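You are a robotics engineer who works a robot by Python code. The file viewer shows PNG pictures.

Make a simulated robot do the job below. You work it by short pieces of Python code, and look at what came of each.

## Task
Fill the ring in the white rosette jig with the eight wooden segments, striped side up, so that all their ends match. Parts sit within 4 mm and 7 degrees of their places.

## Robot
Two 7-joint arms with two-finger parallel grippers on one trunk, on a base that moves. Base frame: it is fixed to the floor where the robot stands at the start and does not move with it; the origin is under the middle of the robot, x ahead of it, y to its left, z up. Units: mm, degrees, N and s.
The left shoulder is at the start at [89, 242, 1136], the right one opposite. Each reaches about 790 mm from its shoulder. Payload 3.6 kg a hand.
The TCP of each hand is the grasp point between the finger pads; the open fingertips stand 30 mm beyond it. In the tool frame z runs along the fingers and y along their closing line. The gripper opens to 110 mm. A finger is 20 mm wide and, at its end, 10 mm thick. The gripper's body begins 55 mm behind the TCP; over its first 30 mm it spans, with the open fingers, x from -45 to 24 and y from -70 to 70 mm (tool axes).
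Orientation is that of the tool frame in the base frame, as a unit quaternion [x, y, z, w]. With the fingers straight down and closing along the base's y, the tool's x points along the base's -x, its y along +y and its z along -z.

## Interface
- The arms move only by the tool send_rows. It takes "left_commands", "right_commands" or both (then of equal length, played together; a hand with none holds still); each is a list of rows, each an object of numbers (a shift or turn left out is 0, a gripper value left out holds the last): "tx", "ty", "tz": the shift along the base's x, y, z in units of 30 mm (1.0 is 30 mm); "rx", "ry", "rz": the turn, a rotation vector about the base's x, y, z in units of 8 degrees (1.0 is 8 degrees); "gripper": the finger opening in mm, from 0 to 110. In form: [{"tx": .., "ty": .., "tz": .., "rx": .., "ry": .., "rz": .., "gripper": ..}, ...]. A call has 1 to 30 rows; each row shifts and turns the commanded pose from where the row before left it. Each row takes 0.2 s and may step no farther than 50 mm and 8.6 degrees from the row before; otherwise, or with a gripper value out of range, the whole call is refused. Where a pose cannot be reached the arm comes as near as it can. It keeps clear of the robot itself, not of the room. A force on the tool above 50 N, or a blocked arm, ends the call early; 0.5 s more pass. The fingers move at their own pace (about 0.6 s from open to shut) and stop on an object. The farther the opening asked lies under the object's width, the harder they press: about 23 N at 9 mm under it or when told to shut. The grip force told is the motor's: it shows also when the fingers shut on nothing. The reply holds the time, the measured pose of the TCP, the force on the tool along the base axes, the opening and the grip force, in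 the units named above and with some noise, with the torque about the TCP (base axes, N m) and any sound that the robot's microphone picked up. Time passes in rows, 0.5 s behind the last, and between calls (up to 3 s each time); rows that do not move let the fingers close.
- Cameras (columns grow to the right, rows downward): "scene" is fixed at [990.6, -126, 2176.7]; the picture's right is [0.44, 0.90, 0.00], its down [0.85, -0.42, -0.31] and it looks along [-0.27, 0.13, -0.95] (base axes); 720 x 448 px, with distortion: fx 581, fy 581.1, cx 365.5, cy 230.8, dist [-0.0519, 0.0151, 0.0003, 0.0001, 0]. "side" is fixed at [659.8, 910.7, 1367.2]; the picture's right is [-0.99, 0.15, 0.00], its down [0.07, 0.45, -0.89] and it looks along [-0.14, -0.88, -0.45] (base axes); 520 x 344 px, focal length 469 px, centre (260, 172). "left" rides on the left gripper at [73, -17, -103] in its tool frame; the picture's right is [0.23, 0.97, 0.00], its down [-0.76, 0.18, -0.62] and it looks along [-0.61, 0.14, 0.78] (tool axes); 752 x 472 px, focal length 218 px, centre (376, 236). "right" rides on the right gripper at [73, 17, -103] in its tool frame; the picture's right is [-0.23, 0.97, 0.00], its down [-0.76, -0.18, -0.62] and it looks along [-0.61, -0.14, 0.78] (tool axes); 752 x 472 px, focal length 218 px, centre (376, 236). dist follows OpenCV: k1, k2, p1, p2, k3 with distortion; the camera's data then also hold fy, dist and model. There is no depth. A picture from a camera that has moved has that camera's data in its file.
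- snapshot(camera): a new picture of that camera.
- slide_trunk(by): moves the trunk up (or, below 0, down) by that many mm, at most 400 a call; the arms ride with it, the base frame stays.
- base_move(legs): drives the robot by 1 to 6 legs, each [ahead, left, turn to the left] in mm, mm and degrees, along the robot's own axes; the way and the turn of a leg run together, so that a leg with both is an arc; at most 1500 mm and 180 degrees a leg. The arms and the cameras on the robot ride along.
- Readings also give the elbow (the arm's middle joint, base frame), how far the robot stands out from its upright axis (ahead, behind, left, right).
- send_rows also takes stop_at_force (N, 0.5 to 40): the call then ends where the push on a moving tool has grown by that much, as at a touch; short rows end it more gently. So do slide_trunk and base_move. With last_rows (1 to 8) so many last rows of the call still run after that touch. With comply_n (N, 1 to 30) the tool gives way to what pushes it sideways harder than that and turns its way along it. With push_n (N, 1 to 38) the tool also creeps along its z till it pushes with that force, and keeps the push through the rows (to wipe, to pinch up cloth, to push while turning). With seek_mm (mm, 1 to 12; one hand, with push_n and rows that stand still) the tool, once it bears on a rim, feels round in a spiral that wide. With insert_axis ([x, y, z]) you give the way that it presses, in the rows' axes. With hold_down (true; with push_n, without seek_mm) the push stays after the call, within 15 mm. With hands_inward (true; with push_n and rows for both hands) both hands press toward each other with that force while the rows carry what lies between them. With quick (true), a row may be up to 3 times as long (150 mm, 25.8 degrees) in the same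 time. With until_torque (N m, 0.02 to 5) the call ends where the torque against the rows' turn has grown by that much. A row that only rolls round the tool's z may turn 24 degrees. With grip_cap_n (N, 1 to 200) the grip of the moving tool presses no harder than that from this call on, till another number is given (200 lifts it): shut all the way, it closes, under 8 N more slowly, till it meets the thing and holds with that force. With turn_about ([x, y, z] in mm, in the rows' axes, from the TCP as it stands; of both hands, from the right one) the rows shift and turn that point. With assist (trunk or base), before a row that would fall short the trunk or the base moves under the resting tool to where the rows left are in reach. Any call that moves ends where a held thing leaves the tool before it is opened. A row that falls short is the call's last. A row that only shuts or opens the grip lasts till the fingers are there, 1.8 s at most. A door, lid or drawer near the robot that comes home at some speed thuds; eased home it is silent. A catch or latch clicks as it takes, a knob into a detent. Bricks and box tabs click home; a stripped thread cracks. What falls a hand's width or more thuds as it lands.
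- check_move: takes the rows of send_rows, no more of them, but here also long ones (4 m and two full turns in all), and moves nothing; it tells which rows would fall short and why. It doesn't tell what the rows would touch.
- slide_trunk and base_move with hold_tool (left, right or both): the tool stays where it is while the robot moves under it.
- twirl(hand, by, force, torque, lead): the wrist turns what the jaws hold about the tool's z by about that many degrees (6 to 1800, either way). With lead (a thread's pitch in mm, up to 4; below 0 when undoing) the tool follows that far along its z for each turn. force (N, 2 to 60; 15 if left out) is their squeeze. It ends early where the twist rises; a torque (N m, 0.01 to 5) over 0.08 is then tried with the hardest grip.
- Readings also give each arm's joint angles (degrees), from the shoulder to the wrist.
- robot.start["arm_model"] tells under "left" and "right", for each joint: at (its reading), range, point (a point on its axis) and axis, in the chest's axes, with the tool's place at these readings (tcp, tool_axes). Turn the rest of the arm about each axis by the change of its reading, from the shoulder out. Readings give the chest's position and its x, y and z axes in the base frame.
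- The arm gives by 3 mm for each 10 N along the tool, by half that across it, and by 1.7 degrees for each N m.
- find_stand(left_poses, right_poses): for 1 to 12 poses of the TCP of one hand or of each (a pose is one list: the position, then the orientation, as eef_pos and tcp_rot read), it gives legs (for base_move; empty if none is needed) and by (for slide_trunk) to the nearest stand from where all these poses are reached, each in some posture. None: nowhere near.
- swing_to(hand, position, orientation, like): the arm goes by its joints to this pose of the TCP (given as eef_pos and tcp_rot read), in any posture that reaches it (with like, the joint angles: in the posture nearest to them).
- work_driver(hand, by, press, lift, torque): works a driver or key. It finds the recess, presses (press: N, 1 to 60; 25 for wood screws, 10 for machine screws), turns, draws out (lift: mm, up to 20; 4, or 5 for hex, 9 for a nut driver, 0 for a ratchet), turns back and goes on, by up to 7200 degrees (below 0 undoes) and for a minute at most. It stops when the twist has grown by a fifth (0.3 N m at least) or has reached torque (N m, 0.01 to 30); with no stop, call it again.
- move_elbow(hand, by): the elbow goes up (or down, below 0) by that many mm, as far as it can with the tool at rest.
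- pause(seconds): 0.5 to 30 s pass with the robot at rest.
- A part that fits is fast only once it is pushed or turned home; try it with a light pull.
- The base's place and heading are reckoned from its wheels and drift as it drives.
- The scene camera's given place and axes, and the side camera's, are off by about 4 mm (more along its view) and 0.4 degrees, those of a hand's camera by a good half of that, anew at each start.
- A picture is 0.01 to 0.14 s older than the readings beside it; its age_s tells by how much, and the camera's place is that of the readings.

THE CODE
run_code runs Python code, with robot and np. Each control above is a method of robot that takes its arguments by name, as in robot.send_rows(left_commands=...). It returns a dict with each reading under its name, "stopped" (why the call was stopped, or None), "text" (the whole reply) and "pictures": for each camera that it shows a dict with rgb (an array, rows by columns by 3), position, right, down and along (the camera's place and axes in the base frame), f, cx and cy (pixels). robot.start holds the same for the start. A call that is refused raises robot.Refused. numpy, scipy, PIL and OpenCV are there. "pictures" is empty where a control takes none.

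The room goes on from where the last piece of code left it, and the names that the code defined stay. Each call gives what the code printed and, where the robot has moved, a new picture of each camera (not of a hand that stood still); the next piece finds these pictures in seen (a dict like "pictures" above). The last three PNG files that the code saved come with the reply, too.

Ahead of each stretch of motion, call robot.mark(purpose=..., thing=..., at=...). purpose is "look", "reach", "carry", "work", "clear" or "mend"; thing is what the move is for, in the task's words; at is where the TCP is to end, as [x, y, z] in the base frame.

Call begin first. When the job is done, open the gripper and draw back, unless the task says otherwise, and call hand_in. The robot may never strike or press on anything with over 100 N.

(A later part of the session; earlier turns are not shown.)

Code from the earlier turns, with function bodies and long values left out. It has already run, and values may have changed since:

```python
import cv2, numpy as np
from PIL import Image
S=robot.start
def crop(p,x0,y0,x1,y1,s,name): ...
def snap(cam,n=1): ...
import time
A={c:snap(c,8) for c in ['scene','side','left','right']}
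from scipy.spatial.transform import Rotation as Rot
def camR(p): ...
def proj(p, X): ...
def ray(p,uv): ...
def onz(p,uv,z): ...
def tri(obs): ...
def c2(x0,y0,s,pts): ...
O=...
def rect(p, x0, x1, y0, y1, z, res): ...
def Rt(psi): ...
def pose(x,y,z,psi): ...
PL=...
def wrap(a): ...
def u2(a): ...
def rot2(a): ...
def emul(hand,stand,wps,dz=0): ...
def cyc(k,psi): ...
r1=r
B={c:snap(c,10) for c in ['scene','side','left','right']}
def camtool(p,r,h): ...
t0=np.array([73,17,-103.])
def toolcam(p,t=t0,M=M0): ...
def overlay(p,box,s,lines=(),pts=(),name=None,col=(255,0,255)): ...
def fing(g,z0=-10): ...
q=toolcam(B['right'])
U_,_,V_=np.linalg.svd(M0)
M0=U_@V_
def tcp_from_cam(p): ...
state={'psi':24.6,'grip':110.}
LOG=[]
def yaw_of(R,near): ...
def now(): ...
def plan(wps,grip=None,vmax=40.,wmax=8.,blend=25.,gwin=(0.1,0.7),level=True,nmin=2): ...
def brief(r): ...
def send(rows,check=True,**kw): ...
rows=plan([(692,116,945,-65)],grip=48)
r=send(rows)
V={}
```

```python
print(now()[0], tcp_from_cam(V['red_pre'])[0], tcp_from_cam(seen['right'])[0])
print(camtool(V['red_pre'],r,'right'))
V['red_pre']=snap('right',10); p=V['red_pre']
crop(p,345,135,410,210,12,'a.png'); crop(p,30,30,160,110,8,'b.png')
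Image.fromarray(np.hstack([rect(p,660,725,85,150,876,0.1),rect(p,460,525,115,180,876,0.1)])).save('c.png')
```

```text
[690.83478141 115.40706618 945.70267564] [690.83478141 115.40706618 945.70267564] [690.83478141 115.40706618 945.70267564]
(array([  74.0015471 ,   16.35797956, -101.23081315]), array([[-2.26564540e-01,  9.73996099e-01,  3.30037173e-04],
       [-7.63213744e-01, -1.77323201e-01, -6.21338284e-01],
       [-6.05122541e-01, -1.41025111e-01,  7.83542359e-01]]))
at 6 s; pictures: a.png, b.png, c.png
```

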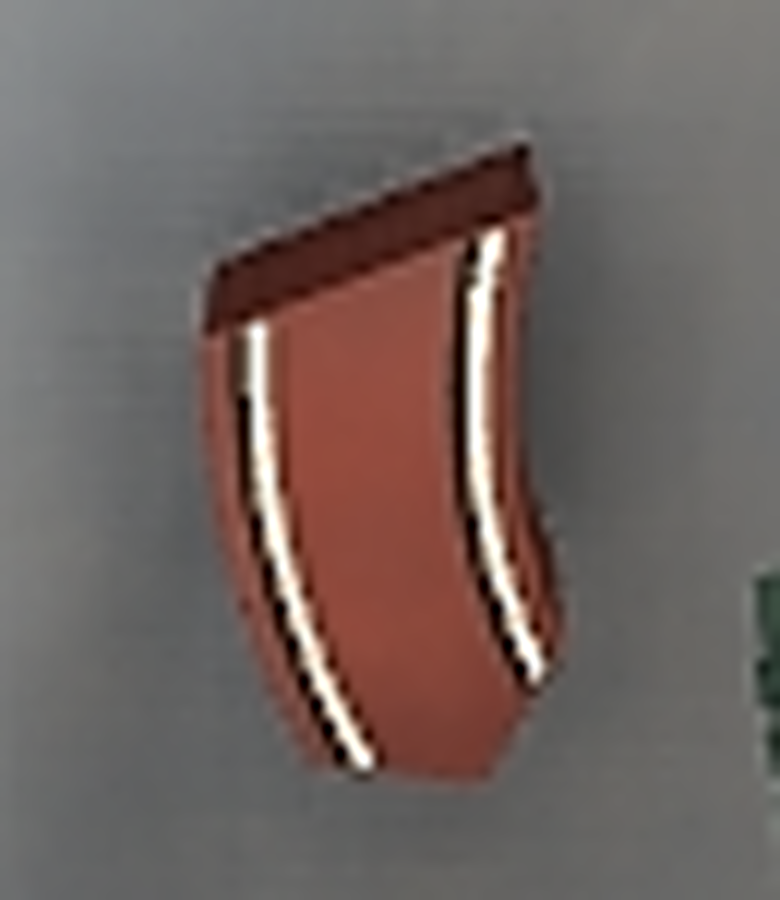

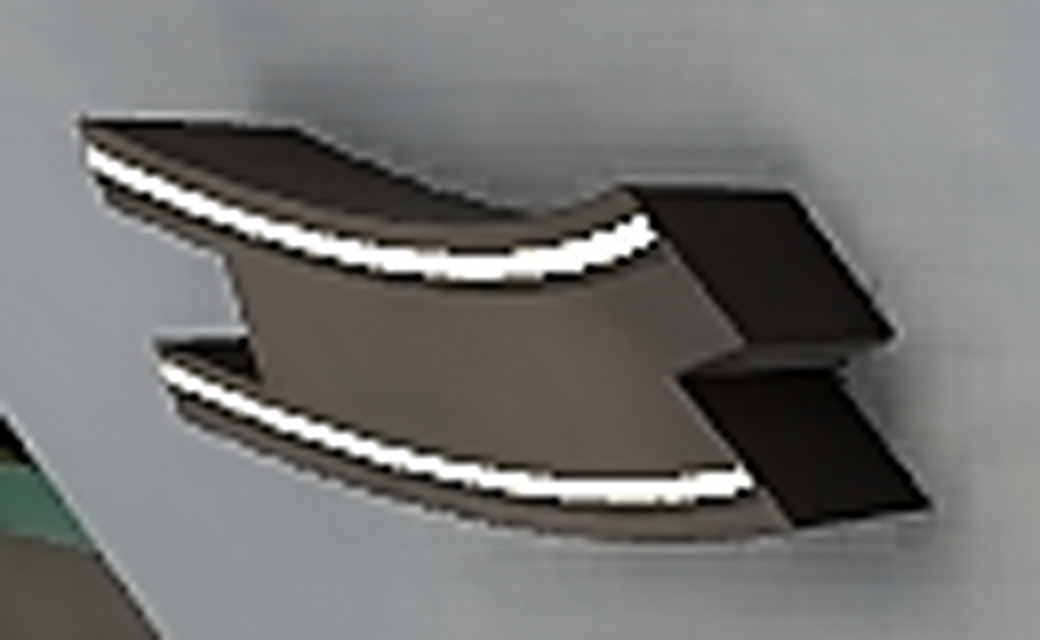

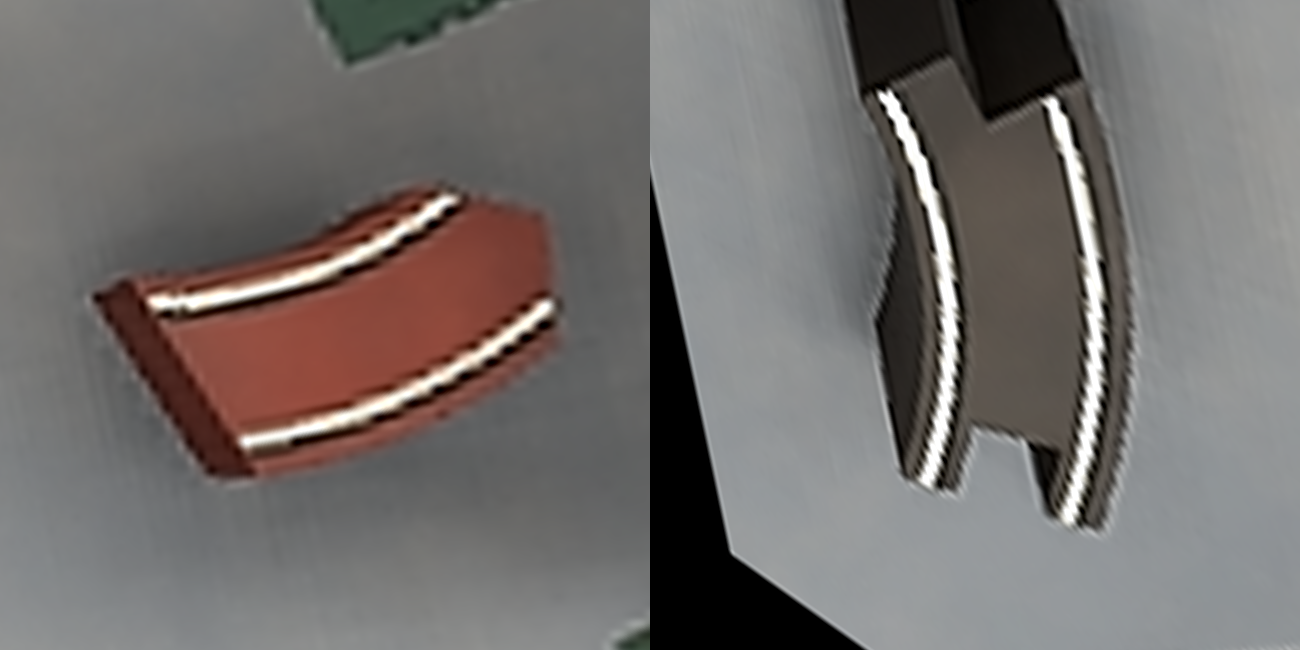

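```python
open('fit.py','w').write(r'''
from scipy.ndimage import map_coordinates, gaussian_filter
RM=58.
ORDER=['blue','black','orange','green','purple','yellow','brown','cream','red']  # clockwise
JT=[('step',-1),('tongue',1),('slant',-1),('vee',-1),('tongue',-1),('flat',0),('step',1),('vee',1),('slant',1)]
def joint(k,end):  # end=+1 ccw, -1 cw
    i=ORDER.index(k); return JT[i] if end<0 else JT[i-1]
def radii(Pm,k): return (Pm['bRi'],Pm['bRo']) if k=='blue' else (Pm['Ri'],Pm['Ro'])
def endpoly(Pm,k,end):
    # vertices (r,s) from inner to outer
    ty,sg=joint(k,end); ri,ro=radii(Pm,k); rm=(Pm['Ri']+Pm['Ro'])/2
    if ty=='flat': return np.array([[ri,0],[ro,0]])
    d=Pm['d_'+ty]*sg
    if ty=='slant': return np.array([[ri,d*(ri-rm)/10],[ro,d*(ro-rm)/10]])
    if ty=='vee': return np.array([[ri,d*(1-(rm-ri)/5)],[rm,d],[ro,d*(1-(ro-rm)/5)]])
    if ty=='step':
        rb=rm+Pm['c_step']*np.sign(sg*end)
        return np.array([[ri,-d],[rb,-d],[rb,d],[ro,d]])
    w=Pm['w_tongue'] if sg*end>0 else Pm['w_notch']
    return np.array([[ri,-d],[rm-w,-d],[rm-w,d],[rm+w,d],[rm+w,-d],[ro,-d]])
def ang(Pm,k,end,r,s): return end*Pm['L_'+k]/2+np.degrees(s/RM*(RM/r)**Pm['e'])
def endang(Pm,k,end,r):
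    E=endpoly(Pm,k,end); return ang(Pm,k,end,r,np.interp(r,E[:,0]+1e-6*np.arange(len(E)),E[:,1]))
def loc(r,a,z=0.):
    r,a,z=np.broadcast_arrays(r,np.radians(a),z); return np.stack([r*np.cos(a)-RM,r*np.sin(a),z],-1)
NS={'flat':[12],'slant':[12],'vee':[7,7],'step':[6,4,6],'tongue':[3,4,5,4,3]}
def piece_curves(Pm,k,full=False):
    # local frame: origin at mid radius, mid angle, top face; x outward
    out=[]; ri,ro=radii(Pm,k)
    def fr(n,m): return np.linspace(0,1,n) if full else np.linspace(m,1-m,n)
    arcs=[('edge',ri),('edge',ro)]+([] if k=='blue' else [('ridge',Pm['s1']),('ridge',Pm['s2'])])
    for kind,r in arcs:
        a0,a1=endang(Pm,k,-1,r),endang(Pm,k,1,r); a=a0+(a1-a0)*fr(18,0.06)
        out.append((kind if kind=='ridge' else 'arc',loc(r,a),loc(r,a+0.01)))
    for end in (1,-1):
        E=endpoly(Pm,k,end)
        for j,n in enumerate(NS[joint(k,end)[0]]):
            f=fr(n,0.9/n)[:,None]; q=E[j]+(E[j+1]-E[j])*f; q2=q+(E[j+1]-E[j])*1e-3
            out.append(('end',loc(q[:,0],ang(Pm,k,end,q[:,0],q[:,1])),loc(q2[:,0],ang(Pm,k,end,q2[:,0],q2[:,1]))))
    return out
def inst_T(Pm,inst,v=None):
    # inst like 'red@t' (table), 'red@j' (jig), 'red@h' (held, tool frame)
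    k,w=inst.split('@')
    if k=='blue':
        a=Pm['blue_a']; return np.r_[Pm['jx']+RM*np.cos(np.radians(a)),Pm['jy']+RM*np.sin(np.radians(a)),Pm['jz']+Pm['blue_h']],Rz(a)
    x,y,a=Pm[inst+'x'],Pm[inst+'y'],Pm[inst+'a']
    if w[0]=='t': return np.array([x,y,Pm['zt']]),Rz(a)
    if w[0]=='j': return np.array([Pm['jx']+x,Pm['jy']+y,Pm['jz']+Pm['seat']+Pm.get(inst+'z',0.)]),Rz(a)
    t,R=tool_pose(Pm,v)
    Rl=np.diag([-1.,1,-1])@Rz(a)@Rot.from_rotvec(np.radians([Pm.get(inst+'rx',0.),Pm.get(inst+'ry',0.),0])).as_matrix()
    return t+R@np.array([x,y,Pm[inst+'z']]),R@Rl
def Rz(a):
    c,s=np.cos(np.radians(a)),np.sin(np.radians(a)); return np.array([[c,-s,0],[s,c,0],[0,0,1.]])
def six(Pm,n): return np.array([Pm.get(n+s,0.) for s in ('_0','_1','_2','_3','_4','_5')])
def tool_pose(Pm,v):
    d=six(Pm,'v'+v['name']); t,R=v['tool']
    return t+d[:3],Rot.from_rotvec(np.radians(d[3:])).as_matrix()@R
def vcam(Pm,v):
    p=v['p']; q=dict(p); m=six(Pm,'m'+v['cam']); dR=Rot.from_rotvec(np.radians(m[3:])).as_matrix()
    if v['cam']=='right':
        t,R=tool_pose(Pm,v); pos=t+R@(t0+m[:3]); M=(R@dR@M0.T).T
    else:
        M=v['M']; pos=p['position']+M.T@m[:3]; M=dR.T@M
    if v.get('pre'):
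        Q=Rz(Pm['odo_a']); pos=Q@pos+[Pm['odo_x'],Pm['odo_y'],0]; M=M@Q.T
    q['position']=pos; q['right'],q['down'],q['along']=M
    return q
def jig_curves(Pm,full=False):
    out=[]; c=np.array([Pm['jx'],Pm['jy'],Pm['jz']]); a=np.linspace(0,360,121 if full else 120,endpoint=full)
    for r in (Pm['jRi'],Pm['jRo']): out.append(('ring',loc(r,a)+c+[RM,0,0],loc(r,a+.01)+c+[RM,0,0]))
    f=np.linspace(-1,1,30)*(1 if full else .95); H=Pm['jH']
    for i in range(4):
        X=np.stack([np.full(30,H),f*H,0*f],-1); Q=Rz(Pm['ja']+90*i)
        out.append(('sq',X@Q.T+c,(X+[0,.01,0])@Q.T+c))
    return out
def vcurves(Pm,v,full=False,cache=None):
    out=[]
    for inst in v['objs']:
        if inst=='jig': out+=[(inst,)+c for c in jig_curves(Pm,full)]; continue
        k,w=inst.split('@'); t,R=inst_T(Pm,inst,v)
        if cache is not None and k in cache: pc=cache[k]
        else:
            pc=piece_curves(Pm,k,full)
            if cache is not None: cache[k]=pc
        for kind,X,X2 in pc:
            out.append((inst,kind,X@R.T+t,X2@R.T+t))
            if kind!='ridge' and w[0] in 'th':
                dz=np.array([0,0,-Pm['h']]); out.append((inst,'bot',(X+dz)@R.T+t,(X2+dz)@R.T+t))
    return out
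def inside(Pm,inst,v,X,m=0.):
    k=inst.split('@')[0]; t,R=inst_T(Pm,inst,v); L=(X-t)@R
    r=np.hypot(L[...,0]+RM,L[...,1]); a=np.degrees(np.arctan2(L[...,1],L[...,0]+RM)); ri,ro=radii(Pm,k); rc=np.clip(r,ri,ro)
    return (L[...,2]<0)&(L[...,2]>-Pm['h'])&(r>ri-m)&(r<ro+m)&(a<endang(Pm,k,1,rc)+m)&(a>endang(Pm,k,-1,rc)-m)
def visible(Pm,v,q,X,own,kind):
    uv=proj(q,X); H,W=q['rgb'].shape[:2]
    ok=(uv[:,0]>5)&(uv[:,0]<W-5)&(uv[:,1]>5)&(uv[:,1]<H-5)&((X-q['position'])@q['along']>10)
    d=q['position']-X; d/=d[:,2:3]
    Y=X[:,None]+d[:,None]*np.arange(0.5,45,1.)[None,:,None]
    for inst in v['objs']:
        if inst=='jig': continue
        if inst==own:
            if kind=='bot': ok&=~inside(Pm,inst,v,Y[:,7:],0.8).any(1)&~inside(Pm,inst,v,Y,-0.02).any(1)
        else: ok&=~inside(Pm,inst,v,Y,1.5).any(1)
    if v['cam'] in('right','left'):
        if v['cam']=='right': t,R=v['tool']
        else:
            R=v['M'].T@(M0*np.array([[-1,1,-1],[1,-1,1],[1,-1,1]])); t=v['p']['position']-R@(t0*[1,-1,1])
        c=(q['position']-t)@R; L=(X-t)@R; g=v['gap']/2
        for z in np.r_[np.arange(-55,20,4.),np.arange(20,31.5,1.)]:
            f=(z-c[2])/(L[:,2]-c[2]); Z=c+(L-c)*f[:,None]
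            hw=11.5+(30-z)*0.03; th=12 if z>8 else 19
            ok&=~((f<1.02)&(np.abs(Z[:,0])<hw)&(np.abs(Z[:,1])>g-1.2)&(np.abs(Z[:,1])<g+th))
            if z==-55: ok&=~((Z[:,0]<28)&(np.abs(Z[:,1])<85))
    return ok
SIG={'ring':.3,'sq':.35,'ridge':.3,'arc':.6,'end':.4,'bot':.6}
def measure(Pm,v,win=2.0,only=None):
    q=vcam(Pm,v); img=v['p']['avg']; idx=[];ms=[];ns=[];sg=[];tags=[]; o=0
    s=np.arange(-win-1.5,win+1.51,0.25)
    for inst,kind,X,X2 in vcurves(Pm,v):
        n=len(X); o+=n
        if only and not only(inst,kind): continue
        ok=visible(Pm,v,q,X,inst,kind)
        if not ok.any(): continue
        uv=proj(q,X); T=proj(q,X2)-uv; T/=np.linalg.norm(T,axis=1,keepdims=True)+1e-12; N=T[:,::-1]*[1,-1]
        Tw=(X2-X); Nw=np.cross(Tw,[0,0,1.]); Nw/=np.linalg.norm(Nw,axis=1,keepdims=True)
        sc=((proj(q,X+Nw*.01)-uv)*N).sum(1)/.01   # px per mm across the edge
        G=uv[:,None,None]+N[:,None,None]*s[None,:,None,None]+T[:,None,None]*np.linspace(-1,1,5)[None,None,:,None]-0.5
        pr=np.stack([map_coordinates(img[...,c],[G[...,1],G[...,0]],order=1,mode='nearest').mean(2) for c in range(3)],-1)
        for i in np.where(ok)[0]:
            if kind=='ridge':
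                if abs(sc[i])<0.3: continue
                y=pr[i].min(1); g=y[2:-2]-np.median(y); thr=15
            else:
                if kind=='arc' and abs(sc[i])<0.9 and not inst.startswith('blue'): continue
                dd=pr[i,4:]-pr[i,:-4]; g=np.linalg.norm(dd,axis=1); thr=18
                if kind in('ring','sq'):
                    c=np.array([Pm['jx'],Pm['jy']]); rr=np.linalg.norm(X[i,:2]-c)
                    outw=np.sign(sc[i]*((X[i,:2]-c)@Nw[i,:2])); white=outw*(1 if (kind=='ring' and rr>58) else -1)
                    y=pr[i].mean(1); hi=(y[4:] if white>0 else y[:-4])
                    g=np.maximum(0,dd.mean(1)*white*1.73); g0=g.copy(); g=g*(hi>0.8*y.max())
            ss=s[2:-2]; gm=np.where(np.abs(ss)<=win,g,0); j=int(np.argmax(gm*(1-0.15*(ss/win)**2)))
            if kind in('ring','sq'): g=g0
            while 0<j<len(g)-1 and max(g[j-1],g[j+1])>g[j]: j+=1 if g[j+1]>g[j-1] else -1
            if g[j]<thr or abs(ss[j])>win: continue
            a=j;b=j
            while a>0 and g[a-1]>0.5*g[j] and j-a<6: a-=1
            while b<len(g)-1 and g[b+1]>0.5*g[j] and b-j<6: b+=1
            w=g[a:b+1]-0.5*g[j]; off=(w*ss[a:b+1]).sum()/w.sum()
            idx.append(o-n+i); ms.append(uv[i]+N[i]*off); ns.append(N[i]); sg.append(np.hypot(SIG[kind],0.08*sc[i])*v.get('w',1.)); tags.append((inst,kind))
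    v['meas']=(np.array(idx,int),np.array(ms).reshape(-1,2),np.array(ns).reshape(-1,2),np.array(sg)); v['tags']=tags
def vres(Pm,v,cache=None):
    idx,ms,ns,sg=v['meas']
    if not len(idx): return np.zeros(0)
    X=np.concatenate([c[2] for c in vcurves(Pm,v,cache=cache)])[idx]
    return ((proj(vcam(Pm,v),X)-ms)*ns).sum(1)/sg
class Track(dict):
    def __getitem__(s,k): s.used.add(k); return dict.__getitem__(s,k)
    def get(s,k,d=None): s.used.add(k); return dict.get(s,k,d)
def solve(Pm,views,free,iters=4,extra=None):
    free=list(dict.fromkeys(free))
    for k in free: Pm.setdefault(k,0.)
    for it in range(iters):
        Hh=np.zeros((len(free),)*2); b=np.zeros(len(free))
        for v in views:
            T=Track(Pm); T.used=set(); r=vres(T,v)
            if not len(r): continue
            cache={}; vres(Pm,v,cache)
            J=np.zeros((len(r),len(free)))
            for j,k in enumerate(free):
                if k in T.used:
                    Q=dict(Pm); Q[k]+=1e-3; J[:,j]=(vres(Q,v,None if k in SHAPE else cache)-r)/1e-3
            w=1/(1+(r/1.5)**2); Hh+=J.T@(J*w[:,None]); b+=J.T@(w*r)
        if extra:
            r=extra(Pm); J=np.zeros((len(r),len(free)))
            for j,k in enumerate(free):
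                Q=dict(Pm); Q[k]+=1e-3; J[:,j]=(extra(Q)-r)/1e-3
            Hh+=J.T@J; b+=J.T@r
        for j,k in enumerate(free):
            mu,sd=PRI.get(k,(Pm[k],20.)); Hh[j,j]+=1/sd**2; b[j]+=(Pm[k]-mu)/sd**2
        d=-np.linalg.solve(Hh,b)
        for j,k in enumerate(free): Pm[k]=float(Pm[k]+d[j])
        if np.abs(d).max()<0.004: break
    return dict(zip(free,np.sqrt(np.diag(np.linalg.inv(Hh)))))
SHAPE=['Ri','Ro','bRi','bRo','s1','s2','d_step','d_tongue','d_slant','d_vee','c_step','w_tongue','w_notch','e']+['L_'+k for k in ORDER]
def S6(n): return [n+'_%d'%i for i in range(6)]
def XYA(i): return [i+'x',i+'y',i+'a']
def mkview(name,p,cam,objs,gap=110,**kw):
    v=dict(name=name,p=p,cam=cam,objs=list(objs),gap=gap,M=camR(p),**kw)
    if cam=='right':
        v['tool']=tcp_from_cam(p)
        for i,k in enumerate(S6('v'+name)): PRI[k]=(0,0.15 if i<3 else 0.04)
    VW[name]=v; return v
def show(Pm,v,objs=None,name=None,size=1000,pad=8,gamma=1.,dots=True):
    q=vcam(Pm,v); cs=[c for c in vcurves(Pm,v,True)]
    uv=np.concatenate([proj(q,c[2]) for c in cs if (objs is None or c[0] in objs) and c[1]!='sq'])
    H,W=q['rgb'].shape[:2]
    x0,y0=np.maximum(0,np.floor(uv.min(0)-pad)).astype(int); x1,y1=np.minimum([W,H],np.ceil(uv.max(0)+pad)).astype(int)
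    s=max(1,int(size/max(x1-x0,y1-y0))); q['rgb']=(255*(q['avg']/255)**gamma).astype(np.uint8)
    im=overlay(q,(x0,y0,x1,y1),s,[c[2] for c in cs if c[1]!='bot' and ((c[2]-q['position'])@q['along']>10).all()],col=(0,255,255))
    if dots and 'meas' in v:
        for m in v['meas'][1]: cv2.circle(im,tuple(np.round(((m-[x0,y0])*s-.5)*16).astype(int)),24,(255,0,255),-1,cv2.LINE_AA,4)
    if name: Image.fromarray(im).save(name)
    return im
def tile(ims,name,cols=2):
    h=max(i.shape[0] for i in ims); w=max(i.shape[1] for i in ims); rows=-(-len(ims)//cols)
    T=np.zeros((h*rows,w*cols,3),np.uint8)
    for n,i in enumerate(ims): T[n//cols*h:n//cols*h+i.shape[0],n%cols*w:n%cols*w+i.shape[1]]=i
    Image.fromarray(T).save(name)
def rep(Pm,sd,keys=None): print(', '.join('%s %.2f(%.2f)'%(k,Pm[k],sd.get(k,0)) for k in (keys or sd)))
def vstat(Pm,views):
    for v in views:
        r=vres(Pm,v); print(v['name'],len(r),'mad %.2f'%(1.48*np.median(np.abs(r))) if len(r) else '',np.round(six(Pm,'v'+v['name']),2))
''')
PRI={};VW={}
exec(open('fit.py').read())
Pm=dict(jx=622.,jy=318.,jz=877.,ja=5.,jH=110.,jRi=47.,jRo=69.,blue_a=5.,blue_h=4.,bRi=47.3,bRo=68.7,Ri=48.,Ro=68.,s1=51.,s2=64.,h=16.,zt=876.,seat=10.,
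 d_step=3.5,d_tongue=3.5,d_slant=3.5,d_vee=3.3,c_step=.4,w_tongue=4.,w_notch=4.8,e=0.,odo_x=0.,odo_y=0.,odo_a=0.)
for k,L in dict(blue=43,black=41,orange=34,green=45,purple=40,yellow=32,brown=38,cream=47,red=35).items(): Pm['L_'+k]=float(L)
for k,(x,y,a,b) in PL.items(): Pm.update({k+'@tx':float(x),k+'@ty':float(y),k+'@ta':float(a)})
for c,(sp,sr) in dict(scene=(6,.5),side=(6,.5),left=(2.2,.25),right=(2.2,.25)).items():
    for i,k in enumerate(S6('m'+c)): PRI[k]=(0,sp if i<3 else sr)
PRI.update(odo_x=(0,2),odo_y=(0,2),odo_a=(0,.3))
TAB=[k+'@t' for k in PL]; ALL=['jig','blue@j']+TAB
for c in A: mkview('A'+c,A[c],c,ALL,pre=c in('left','right'))
for c in ('left','right'): mkview('B'+c,B[c],c,ALL)
mkview('red_pre',V['red_pre'],'right',['jig','red@t','black@t'],gap=47.6)
# first: clicked corner points
O2={'A'+c:O[c][:4] for c in O}; O2['Bright']=c2(330,20,5,[(500,359),(1214,456),None,(362,988)])
O2['Bleft']=[None,np.array([298.5,100.5]),None,np.array([124.5,146.5])]; O2['red_pre']=[None,None,None,np.array([488.5,24.5])]
FP=[([-9.5,-55,30],(230+76.6,195+33.5)),([9.5,-55,30],(230+65,195+12)),([-9.5,55,30],(445+12.5,160+37.8)),([9.5,55,30],(445+12.4,160+12.8))]
def fing_res(Pm,sd=0.7):
    m=six(Pm,'mright'); q=toolcam(B['right'],t0+m[:3],(Rot.from_rotvec(np.radians(m[3:])).as_matrix()@M0.T).T)
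    return np.concatenate([(proj(q,X)-uv)/sd for X,uv in FP])
def ex(Pm):
    out=[fing_res(Pm)]; X=np.array([[-1,-1,0],[-1,1,0],[1,1,0],[1,-1,0]])*Pm['jH']@Rz(Pm['ja']).T+[Pm['jx'],Pm['jy'],Pm['jz']]
    for n,pts in O2.items():
        q=vcam(Pm,VW[n])
        for i,uv in enumerate(pts):
            if uv is not None: out.append((proj(q,X[i])-uv)/0.5)
    return np.concatenate(out)
CAMS=sum([S6('m'+c) for c in A],[])+['odo_x','odo_y','odo_a']
sd=solve(Pm,[],CAMS+['jx','jy','jz','ja','jH'],extra=ex); rep(Pm,sd); print(np.round(ex(Pm),1))
tile([show(Pm,VW[n],TAB,size=700) for n in ['Ascene','Bright','Aleft','Aside']],'a.png')
show(Pm,VW['red_pre'],['red@t','black@t'],'b.png',size=1400);
```

```text
mscene_0 0.76(5.22), mscene_1 2.45(5.24), mscene_2 -0.62(4.67), mscene_3 -0.38(0.21), mscene_4 -0.08(0.21), mscene_5 0.51(0.23), mside_0 -5.69(3.92), mside_1 2.57(4.04), mside_2 0.55(3.46), mside_3 0.03(0.27), mside_4 0.04(0.26), mside_5 0.61(0.24), mleft_0 -0.05(1.53), mleft_1 -2.33(1.48), mleft_2 0.01(1.38), mleft_3 0.15(0.18), mleft_4 0.24(0.14), mleft_5 0.12(0.13), mright_0 0.22(0.46), mright_1 1.13(0.43), mright_2 0.75(0.52), mright_3 0.09(0.11), mright_4 0.31(0.11), mright_5 0.16(0.13), odo_x 0.96(1.13), odo_y 0.84(1.48), odo_a -0.20(0.12), jx 616.55(0.63), jy 319.62(0.73), jz 871.96(1.90), ja 5.11(0.13), jH 110.11(0.37)
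[ 0.4 -0.2  0.6 -0.  -0.4  1.3 -0.5 -0.5 -0.1 -0.7 -0.3 -0.1 -0.1  0.9
  0.5 -0.   0.5 -0.2 -0.5  0.3  0.  -0.1 -0.3 -0.   0.4 -0.2 -0.1 -0.2
 -0.2  0.6  0.7  0.1 -0.4  0.3 -0.   0.   0.2 -0.5 -0.9 -1.  -0.4  0.9
 -0.3 -0.1  0.5 -0.3  0.2 -0.2]
at 6 s; pictures: a.png, b.png
```

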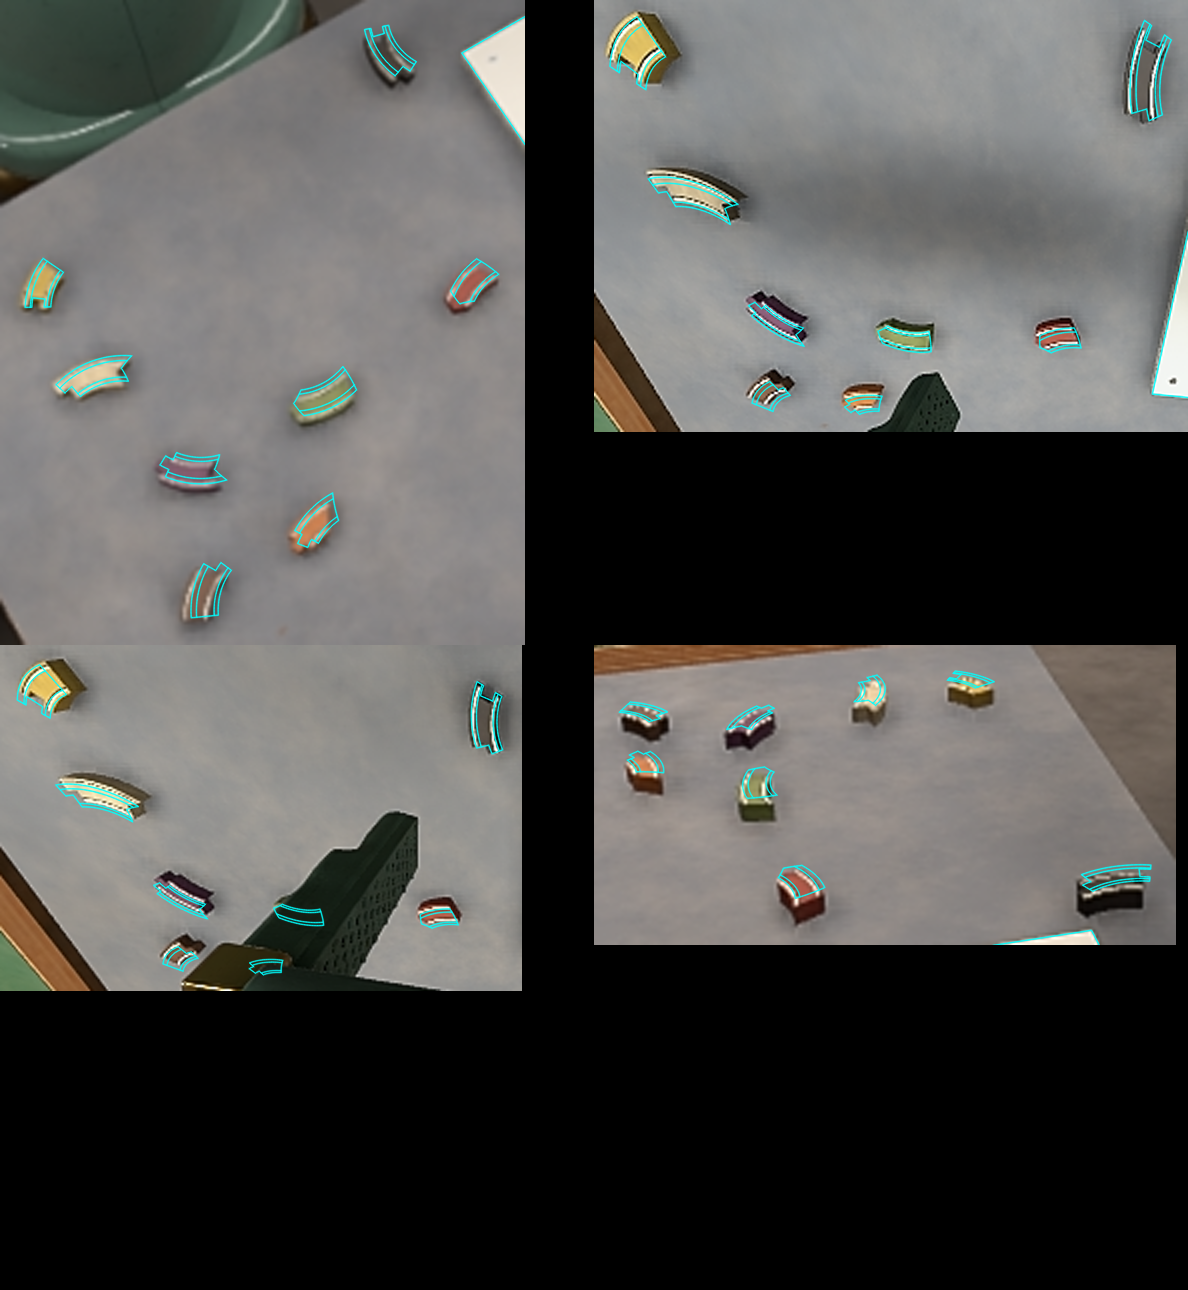

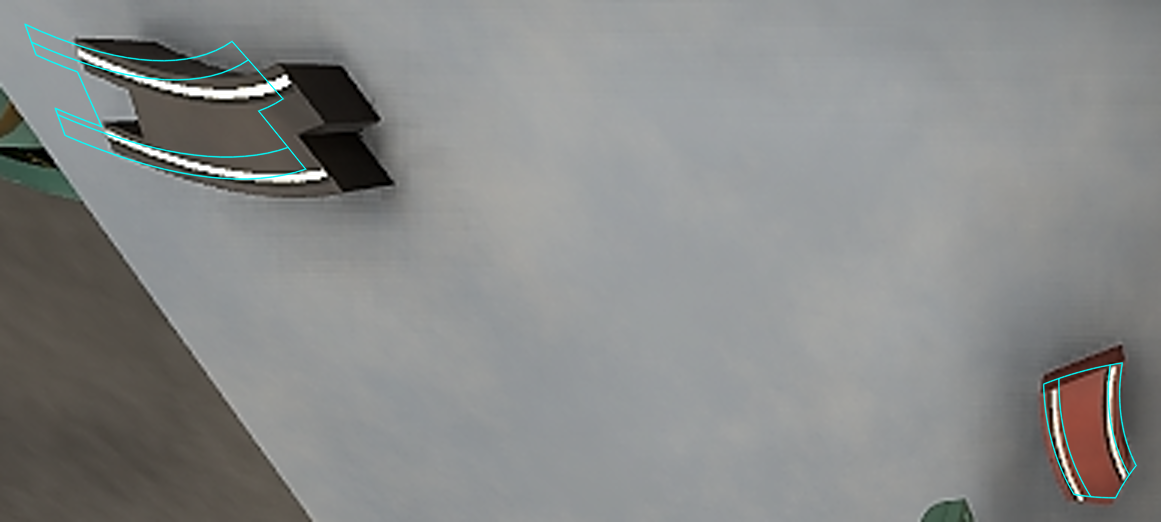

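```python
def verts(Pm,inst,end,v=None):
    k=inst.split('@')[0]; E=endpoly(Pm,k,end); t,R=inst_T(Pm,inst,v); return loc(E[:,0],ang(Pm,k,end,E[:,0],E[:,1]))@R.T+t
CL=[('red_pre','black@t',1,c2(30,30,8,[(622,186),(745,345),(678,378),(795,527)])),
('red_pre','black@t',-1,c2(30,30,8,[(78,120),(103,203),(222,255),(263,386),(155,342),(182,417)])),
('red_pre','red@t',-1,c2(345,135,12,[(540,208),(203,337)])),('red_pre','red@t',1,c2(345,135,12,[(563,655),(487,783),(315,765)])),
('Bright','black@t',1,c2(330,20,5,[(372,303),(335,313),(330,280),(292,288)])),('Bright','black@t',-1,c2(330,20,5,[(398,122),None,(367,140),(335,120),None,(327,70)]))]
sc0={'black':(485,148.5),'red':(685,118.8),'green':(716,-22),'purple':(722,-138),'cream':(621.5,-172.8),'yellow':(537.5,-180.5),'orange':(799,-71),'brown':(808,-166)}
def ex2(Pm):
    out=[ex(Pm)]
    for n,inst,end,pts in CL:
        uv=proj(vcam(Pm,VW[n]),verts(Pm,inst,end))
        out+=[(a-b)/.7 for a,b in zip(uv,pts) if b is not None]
    q=vcam(Pm,VW['Ascene'])
    for k,xy in sc0.items(): out.append((proj(q,inst_T(Pm,k+'@t')[0])-proj(A['scene'],[*xy,876]))/.7)
    return np.concatenate(out)
POS=sum([XYA(i) for i in TAB],[])
sd=solve(Pm,[],CAMS+['jx','jy','jz','ja','jH','zt','L_red','L_black']+POS,extra=ex2); rep(Pm,sd,CAMS[12:]+['jx','jy','jz','ja','jH','zt','L_red','L_black'])
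PRI.update(e=(0.5,.5),c_step=(.4,.3),w_tongue=(4,.7),w_notch=(4.8,.7))
def exf(Pm): return np.r_[fing_res(Pm),(Pm['Ri']+Pm['Ro']-Pm['jRi']-Pm['jRo'])/.05]
JIG=['jx','jy','jz','ja','jH','jRi','jRo','blue_a','blue_h']
t=time.time()
for win in (2.5,2,1.5,1.3):
    views=list(VW.values())
    for v in views: measure(Pm,v,win)
    VP=sum([S6('v'+v['name']) for v in views if v['cam']=='right'],[])
    sd=solve(Pm,views,CAMS+JIG+['zt','h']+POS+VP+(SHAPE if win<2.5 else ['s1','s2']),iters=2,extra=exf)
print(time.time()-t); rep(Pm,sd,CAMS[12:]+JIG+['zt','h']+POS+SHAPE); vstat(Pm,views); print(sum(Pm['L_'+k] for k in ORDER))
tile([show(Pm,VW[n],[i],size=240,pad=4,dots=False) for n in ['Ascene','Bright'] for i in TAB],'a.png',4)
tile([show(Pm,VW['red_pre'],[i],size=800) for i in ['red@t','black@t']],'b.png');
tile([show(Pm,VW[n],['jig'],size=450) for n in ['Ascene','Bright','Aleft','Aside','Bleft','Aright']],'c.png',3)
```

```text
mleft_0 -1.00(1.50), mleft_1 -2.38(1.47), mleft_2 -0.20(1.20), mleft_3 0.16(0.18), mleft_4 0.21(0.14), mleft_5 0.11(0.13), mright_0 0.41(0.44), mright_1 1.11(0.39), mright_2 0.95(0.50), mright_3 0.11(0.09), mright_4 0.20(0.11), mright_5 0.13(0.12), odo_x 1.37(1.12), odo_y 1.78(1.43), odo_a -0.20(0.12), jx 616.42(0.58), jy 318.91(0.68), jz 873.27(1.60), ja 5.10(0.13), jH 109.75(0.35), zt 872.22(0.68), L_red 36.43(0.59), L_black 39.95(0.31)
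14.120655536651611
mleft_0 0.74(0.51), mleft_1 -2.34(0.70), mleft_2 -2.05(0.72), mleft_3 0.04(0.03), mleft_4 0.11(0.07), mleft_5 0.10(0.08), mright_0 1.31(0.26), mright_1 2.15(0.25), mright_2 0.57(0.46), mright_3 0.13(0.03), mright_4 0.02(0.04), mright_5 0.15(0.10), odo_x 1.67(0.65), odo_y 2.59(0.53), odo_a -0.31(0.02), jx 617.09(0.45), jy 319.67(0.28), jz 874.71(0.53), ja 5.07(0.10), jH 109.98(0.12), jRi 46.86(0.05), jRo 69.11(0.08), blue_a 4.96(0.14), blue_h 4.18(0.12), zt 871.86(0.53), h 14.91(0.09), black@tx 494.14(0.24), black@ty 143.78(0.31), black@ta -84.46(0.15), orange@tx 807.45(0.41), orange@ty -78.46(0.43), orange@ta -161.58(0.39), green@tx 725.79(0.27), green@ty -26.90(0.30), green@ta -1.75(0.34), purple@tx 728.59(0.44), purple@ty -145.66(0.35), purple@ta -35.90(0.29), yellow@tx 542.28(0.50), yellow@ty -184.15(0.33), yellow@ta 221.43(0.22), brown@tx 813.57(0.54), brown@ty -173.95(0.47), brown@ta 224.81(0.38), cream@tx 627.63(0.49), cream@ty -178.42(0.34), cream@ta 172.63(0.21), red@tx 692.64(0.23), red@ty 113.33(0.20), red@ta 203.06(0.21), Ri 47.77(0.08), Ro 68.19(0.09), bRi 45.37(0.18), bRo 69.15(0.17), s1 49.73(0.07), s2 64.79(0.09), d_step 4.03(0.05), d_tongue 3.52(0.05), d_slant 5.34(0.11), d_vee 3.94(0.14), c_step 0.49(0.08), w_tongue 4.25(0.15), w_notch 5.61(0.08), e 0.80(0.10), L_blue 43.28(0.20), L_black 39.88(0.10), L_orange 31.44(0.29), L_green 45.61(0.28), L_purple 40.00(0.22), L_yellow 30.81(0.16), L_brown 37.20(0.30), L_cream 45.82(0.19), L_red 36.17(0.13)
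Ascene 1013 mad 0.49 [0. 0. 0. 0. 0. 0.]
Aside 987 mad 0.35 [0. 0. 0. 0. 0. 0.]
Aleft 876 mad 0.53 [0. 0. 0. 0. 0. 0.]
Aright 665 mad 0.56 [-0.01  0.54 -0.19  0.03  0.04  0.02]
Bleft 459 mad 0.40 [0. 0. 0. 0. 0. 0.]
Bright 1041 mad 0.50 [-0.03 -0.46  0.   -0.   -0.04  0.04]
red_pre 213 mad 0.49 [ 0.26 -0.01  0.19  0.   -0.   -0.06]
350.21040097544204
at 6 s; pictures: a.png, b.png, c.png
```

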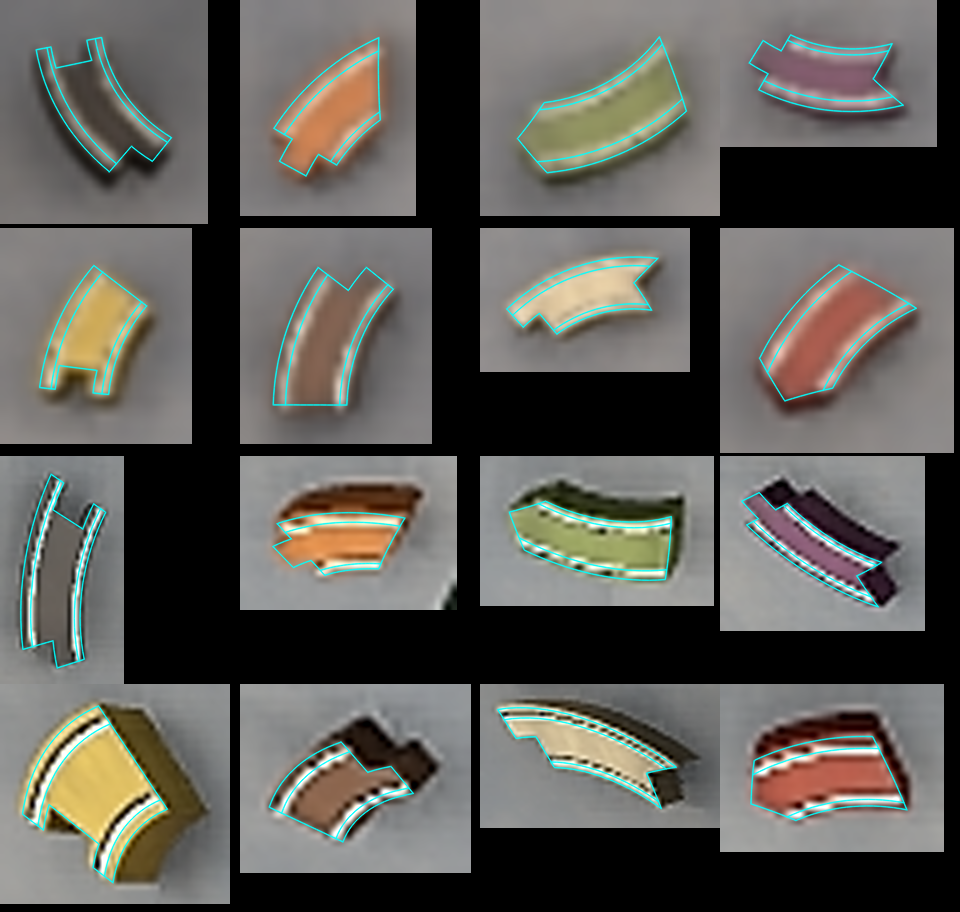

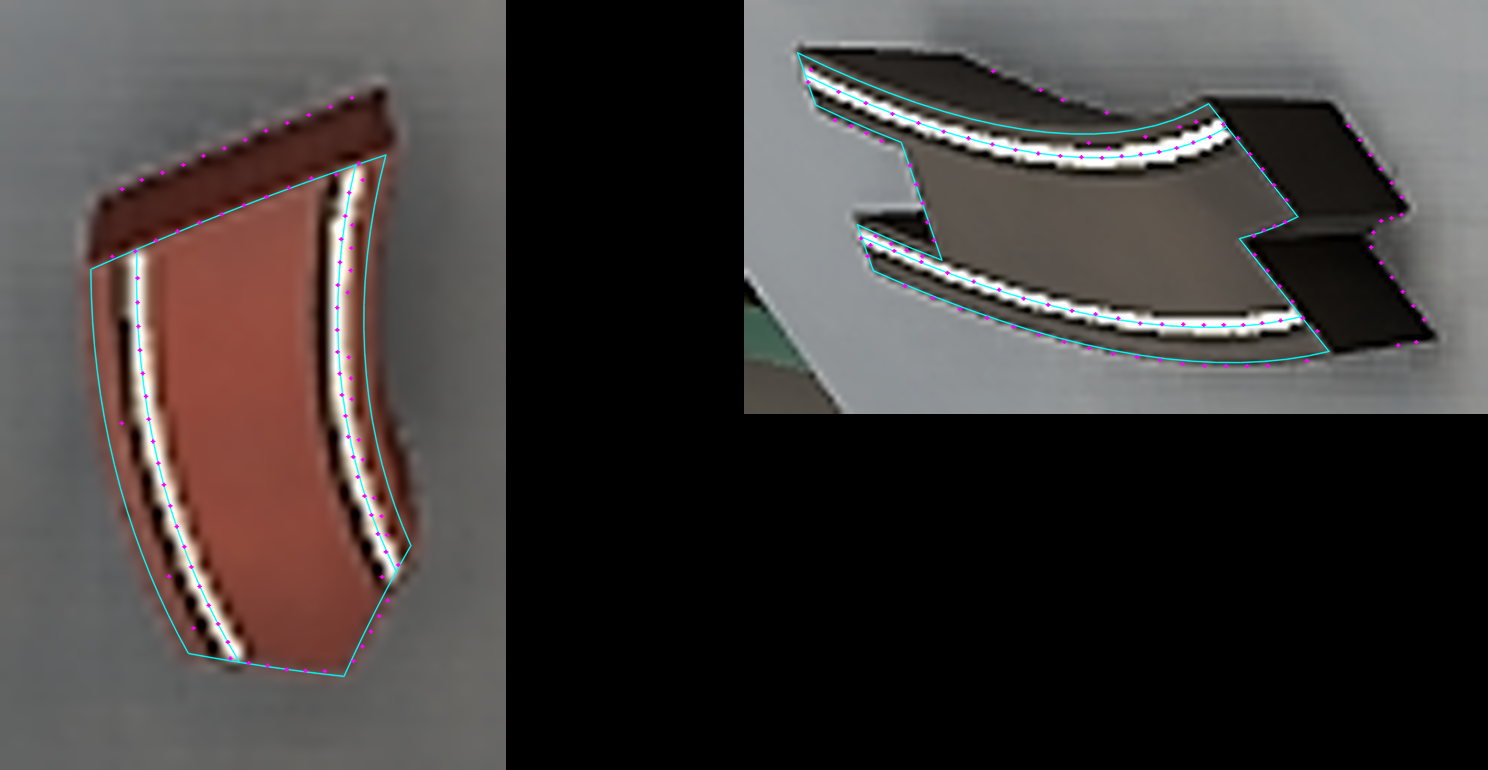

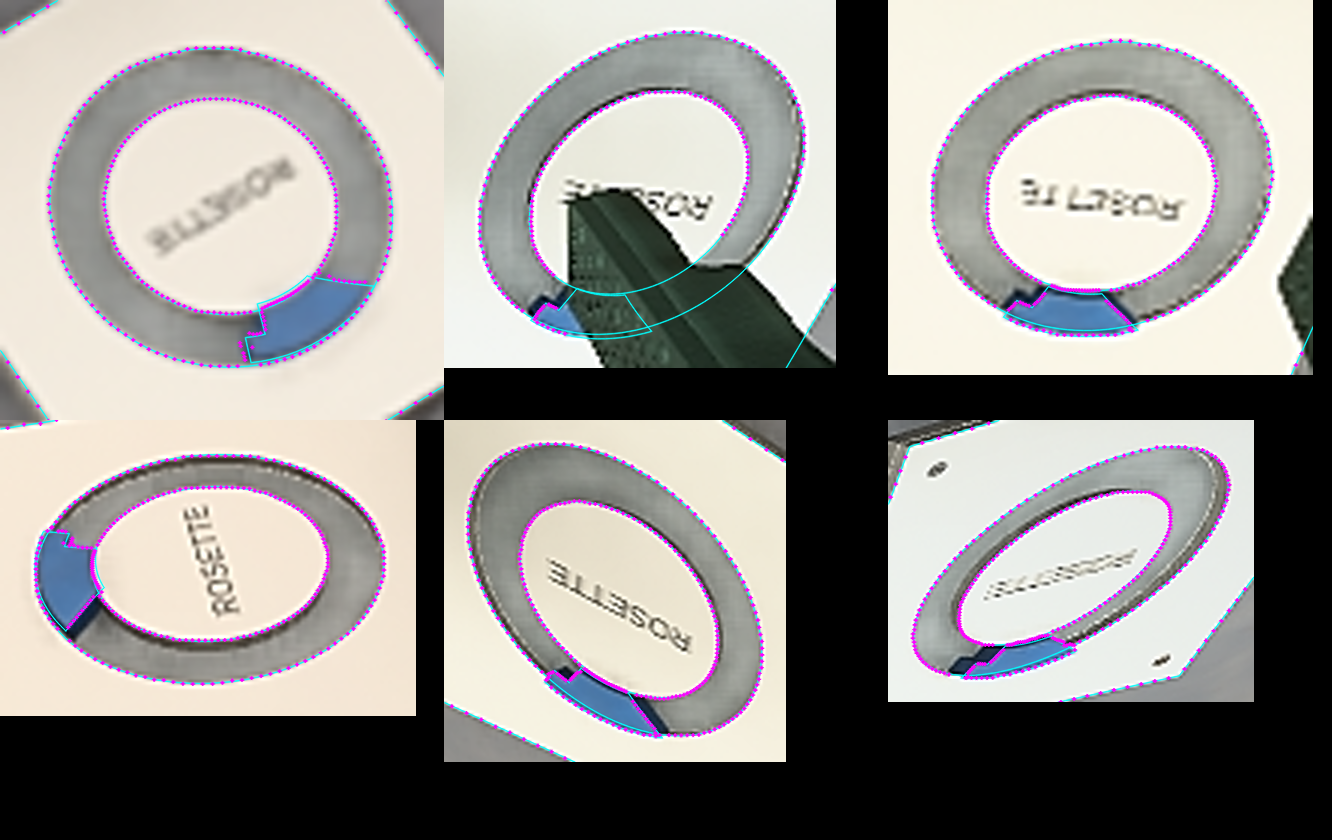

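```python
import matplotlib; matplotlib.use('Agg')
import matplotlib.pyplot as plt
def polar(Pm,v,inst,rs,aa,z=0.):
    t,R=inst_T(Pm,inst,v); X=loc(rs[:,None],aa[None,:],z)@R.T+t; uv=proj(vcam(Pm,v),X)-.5
    return np.stack([map_coordinates(v['p']['avg'][...,c],[uv[...,1],uv[...,0]],order=3,mode='nearest') for c in range(3)],-1)
rs=np.arange(43,73,.1)
fig,ax=plt.subplots(4,1,figsize=(13,11))
for a,(n,i) in zip(ax,[('red_pre','red@t'),('red_pre','black@t'),('Bright','yellow@t'),('Bright','black@t')]):
    pr=polar(Pm,VW[n],i,rs,np.arange(-11,11,.2)).mean(1)
    for c in range(3): a.plot(rs,pr[:,c],'rgb'[c])
    a.set_xticks(np.arange(43,74)); a.grid(); a.set_title(n+i)
plt.tight_layout(); plt.savefig('a.png'); plt.close()
```

```text
Traceback (most recent call last):
  File "code16", line 2, in <module>
    import matplotlib; matplotlib.use('Agg')
    ^^^^^^^^^^^^^^^^^
ModuleNotFoundError: No module named 'matplotlib'
at 6 s; pictures: none, as the robot has not moved
```

```python
def polar(Pm,v,inst,rs,aa,z=0.):
    t,R=inst_T(Pm,inst,v); X=loc(rs[:,None],aa[None,:],z)@R.T+t; uv=proj(vcam(Pm,v),X)-.5
    return np.stack([map_coordinates(v['p']['avg'][...,c],[uv[...,1],uv[...,0]],order=3,mode='nearest') for c in range(3)],-1)
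def plot(x,pr,title,W=1300,H=280):
    im=np.full((H,W,3),255,np.uint8); X=lambda a:(np.asarray(a)-x[0])/(x[-1]-x[0])*(W-20)+10
    for g in np.arange(np.ceil(x[0]),x[-1]):
        cv2.line(im,(int(X(g)),0),(int(X(g)),H-15),(210,210,210),1); cv2.putText(im,'%d'%g,(int(X(g))-8,H-3),0,.4,(0,0,0))
    for c in range(3):
        col=[0,0,0]; col[c]=220
        cv2.polylines(im,[np.stack([X(x),H-16-pr[:,c]],-1).astype(np.int32)],False,col,1,cv2.LINE_AA)
    cv2.putText(im,title,(W//2-60,15),0,.5,(0,0,0)); return im
rs=np.arange(43,73,.1)
tile([plot(rs,polar(Pm,VW[n],i,rs,np.arange(-11,9,.2)).mean(1),n+i) for n,i in [('red_pre','red@t'),('red_pre','black@t'),('Bright','yellow@t'),('Bright','black@t')]],'a.png',1)
crop(B['left'],145,60,265,180,9,'b.png')
```

```text
at 6 s; pictures: a.png, b.png
```

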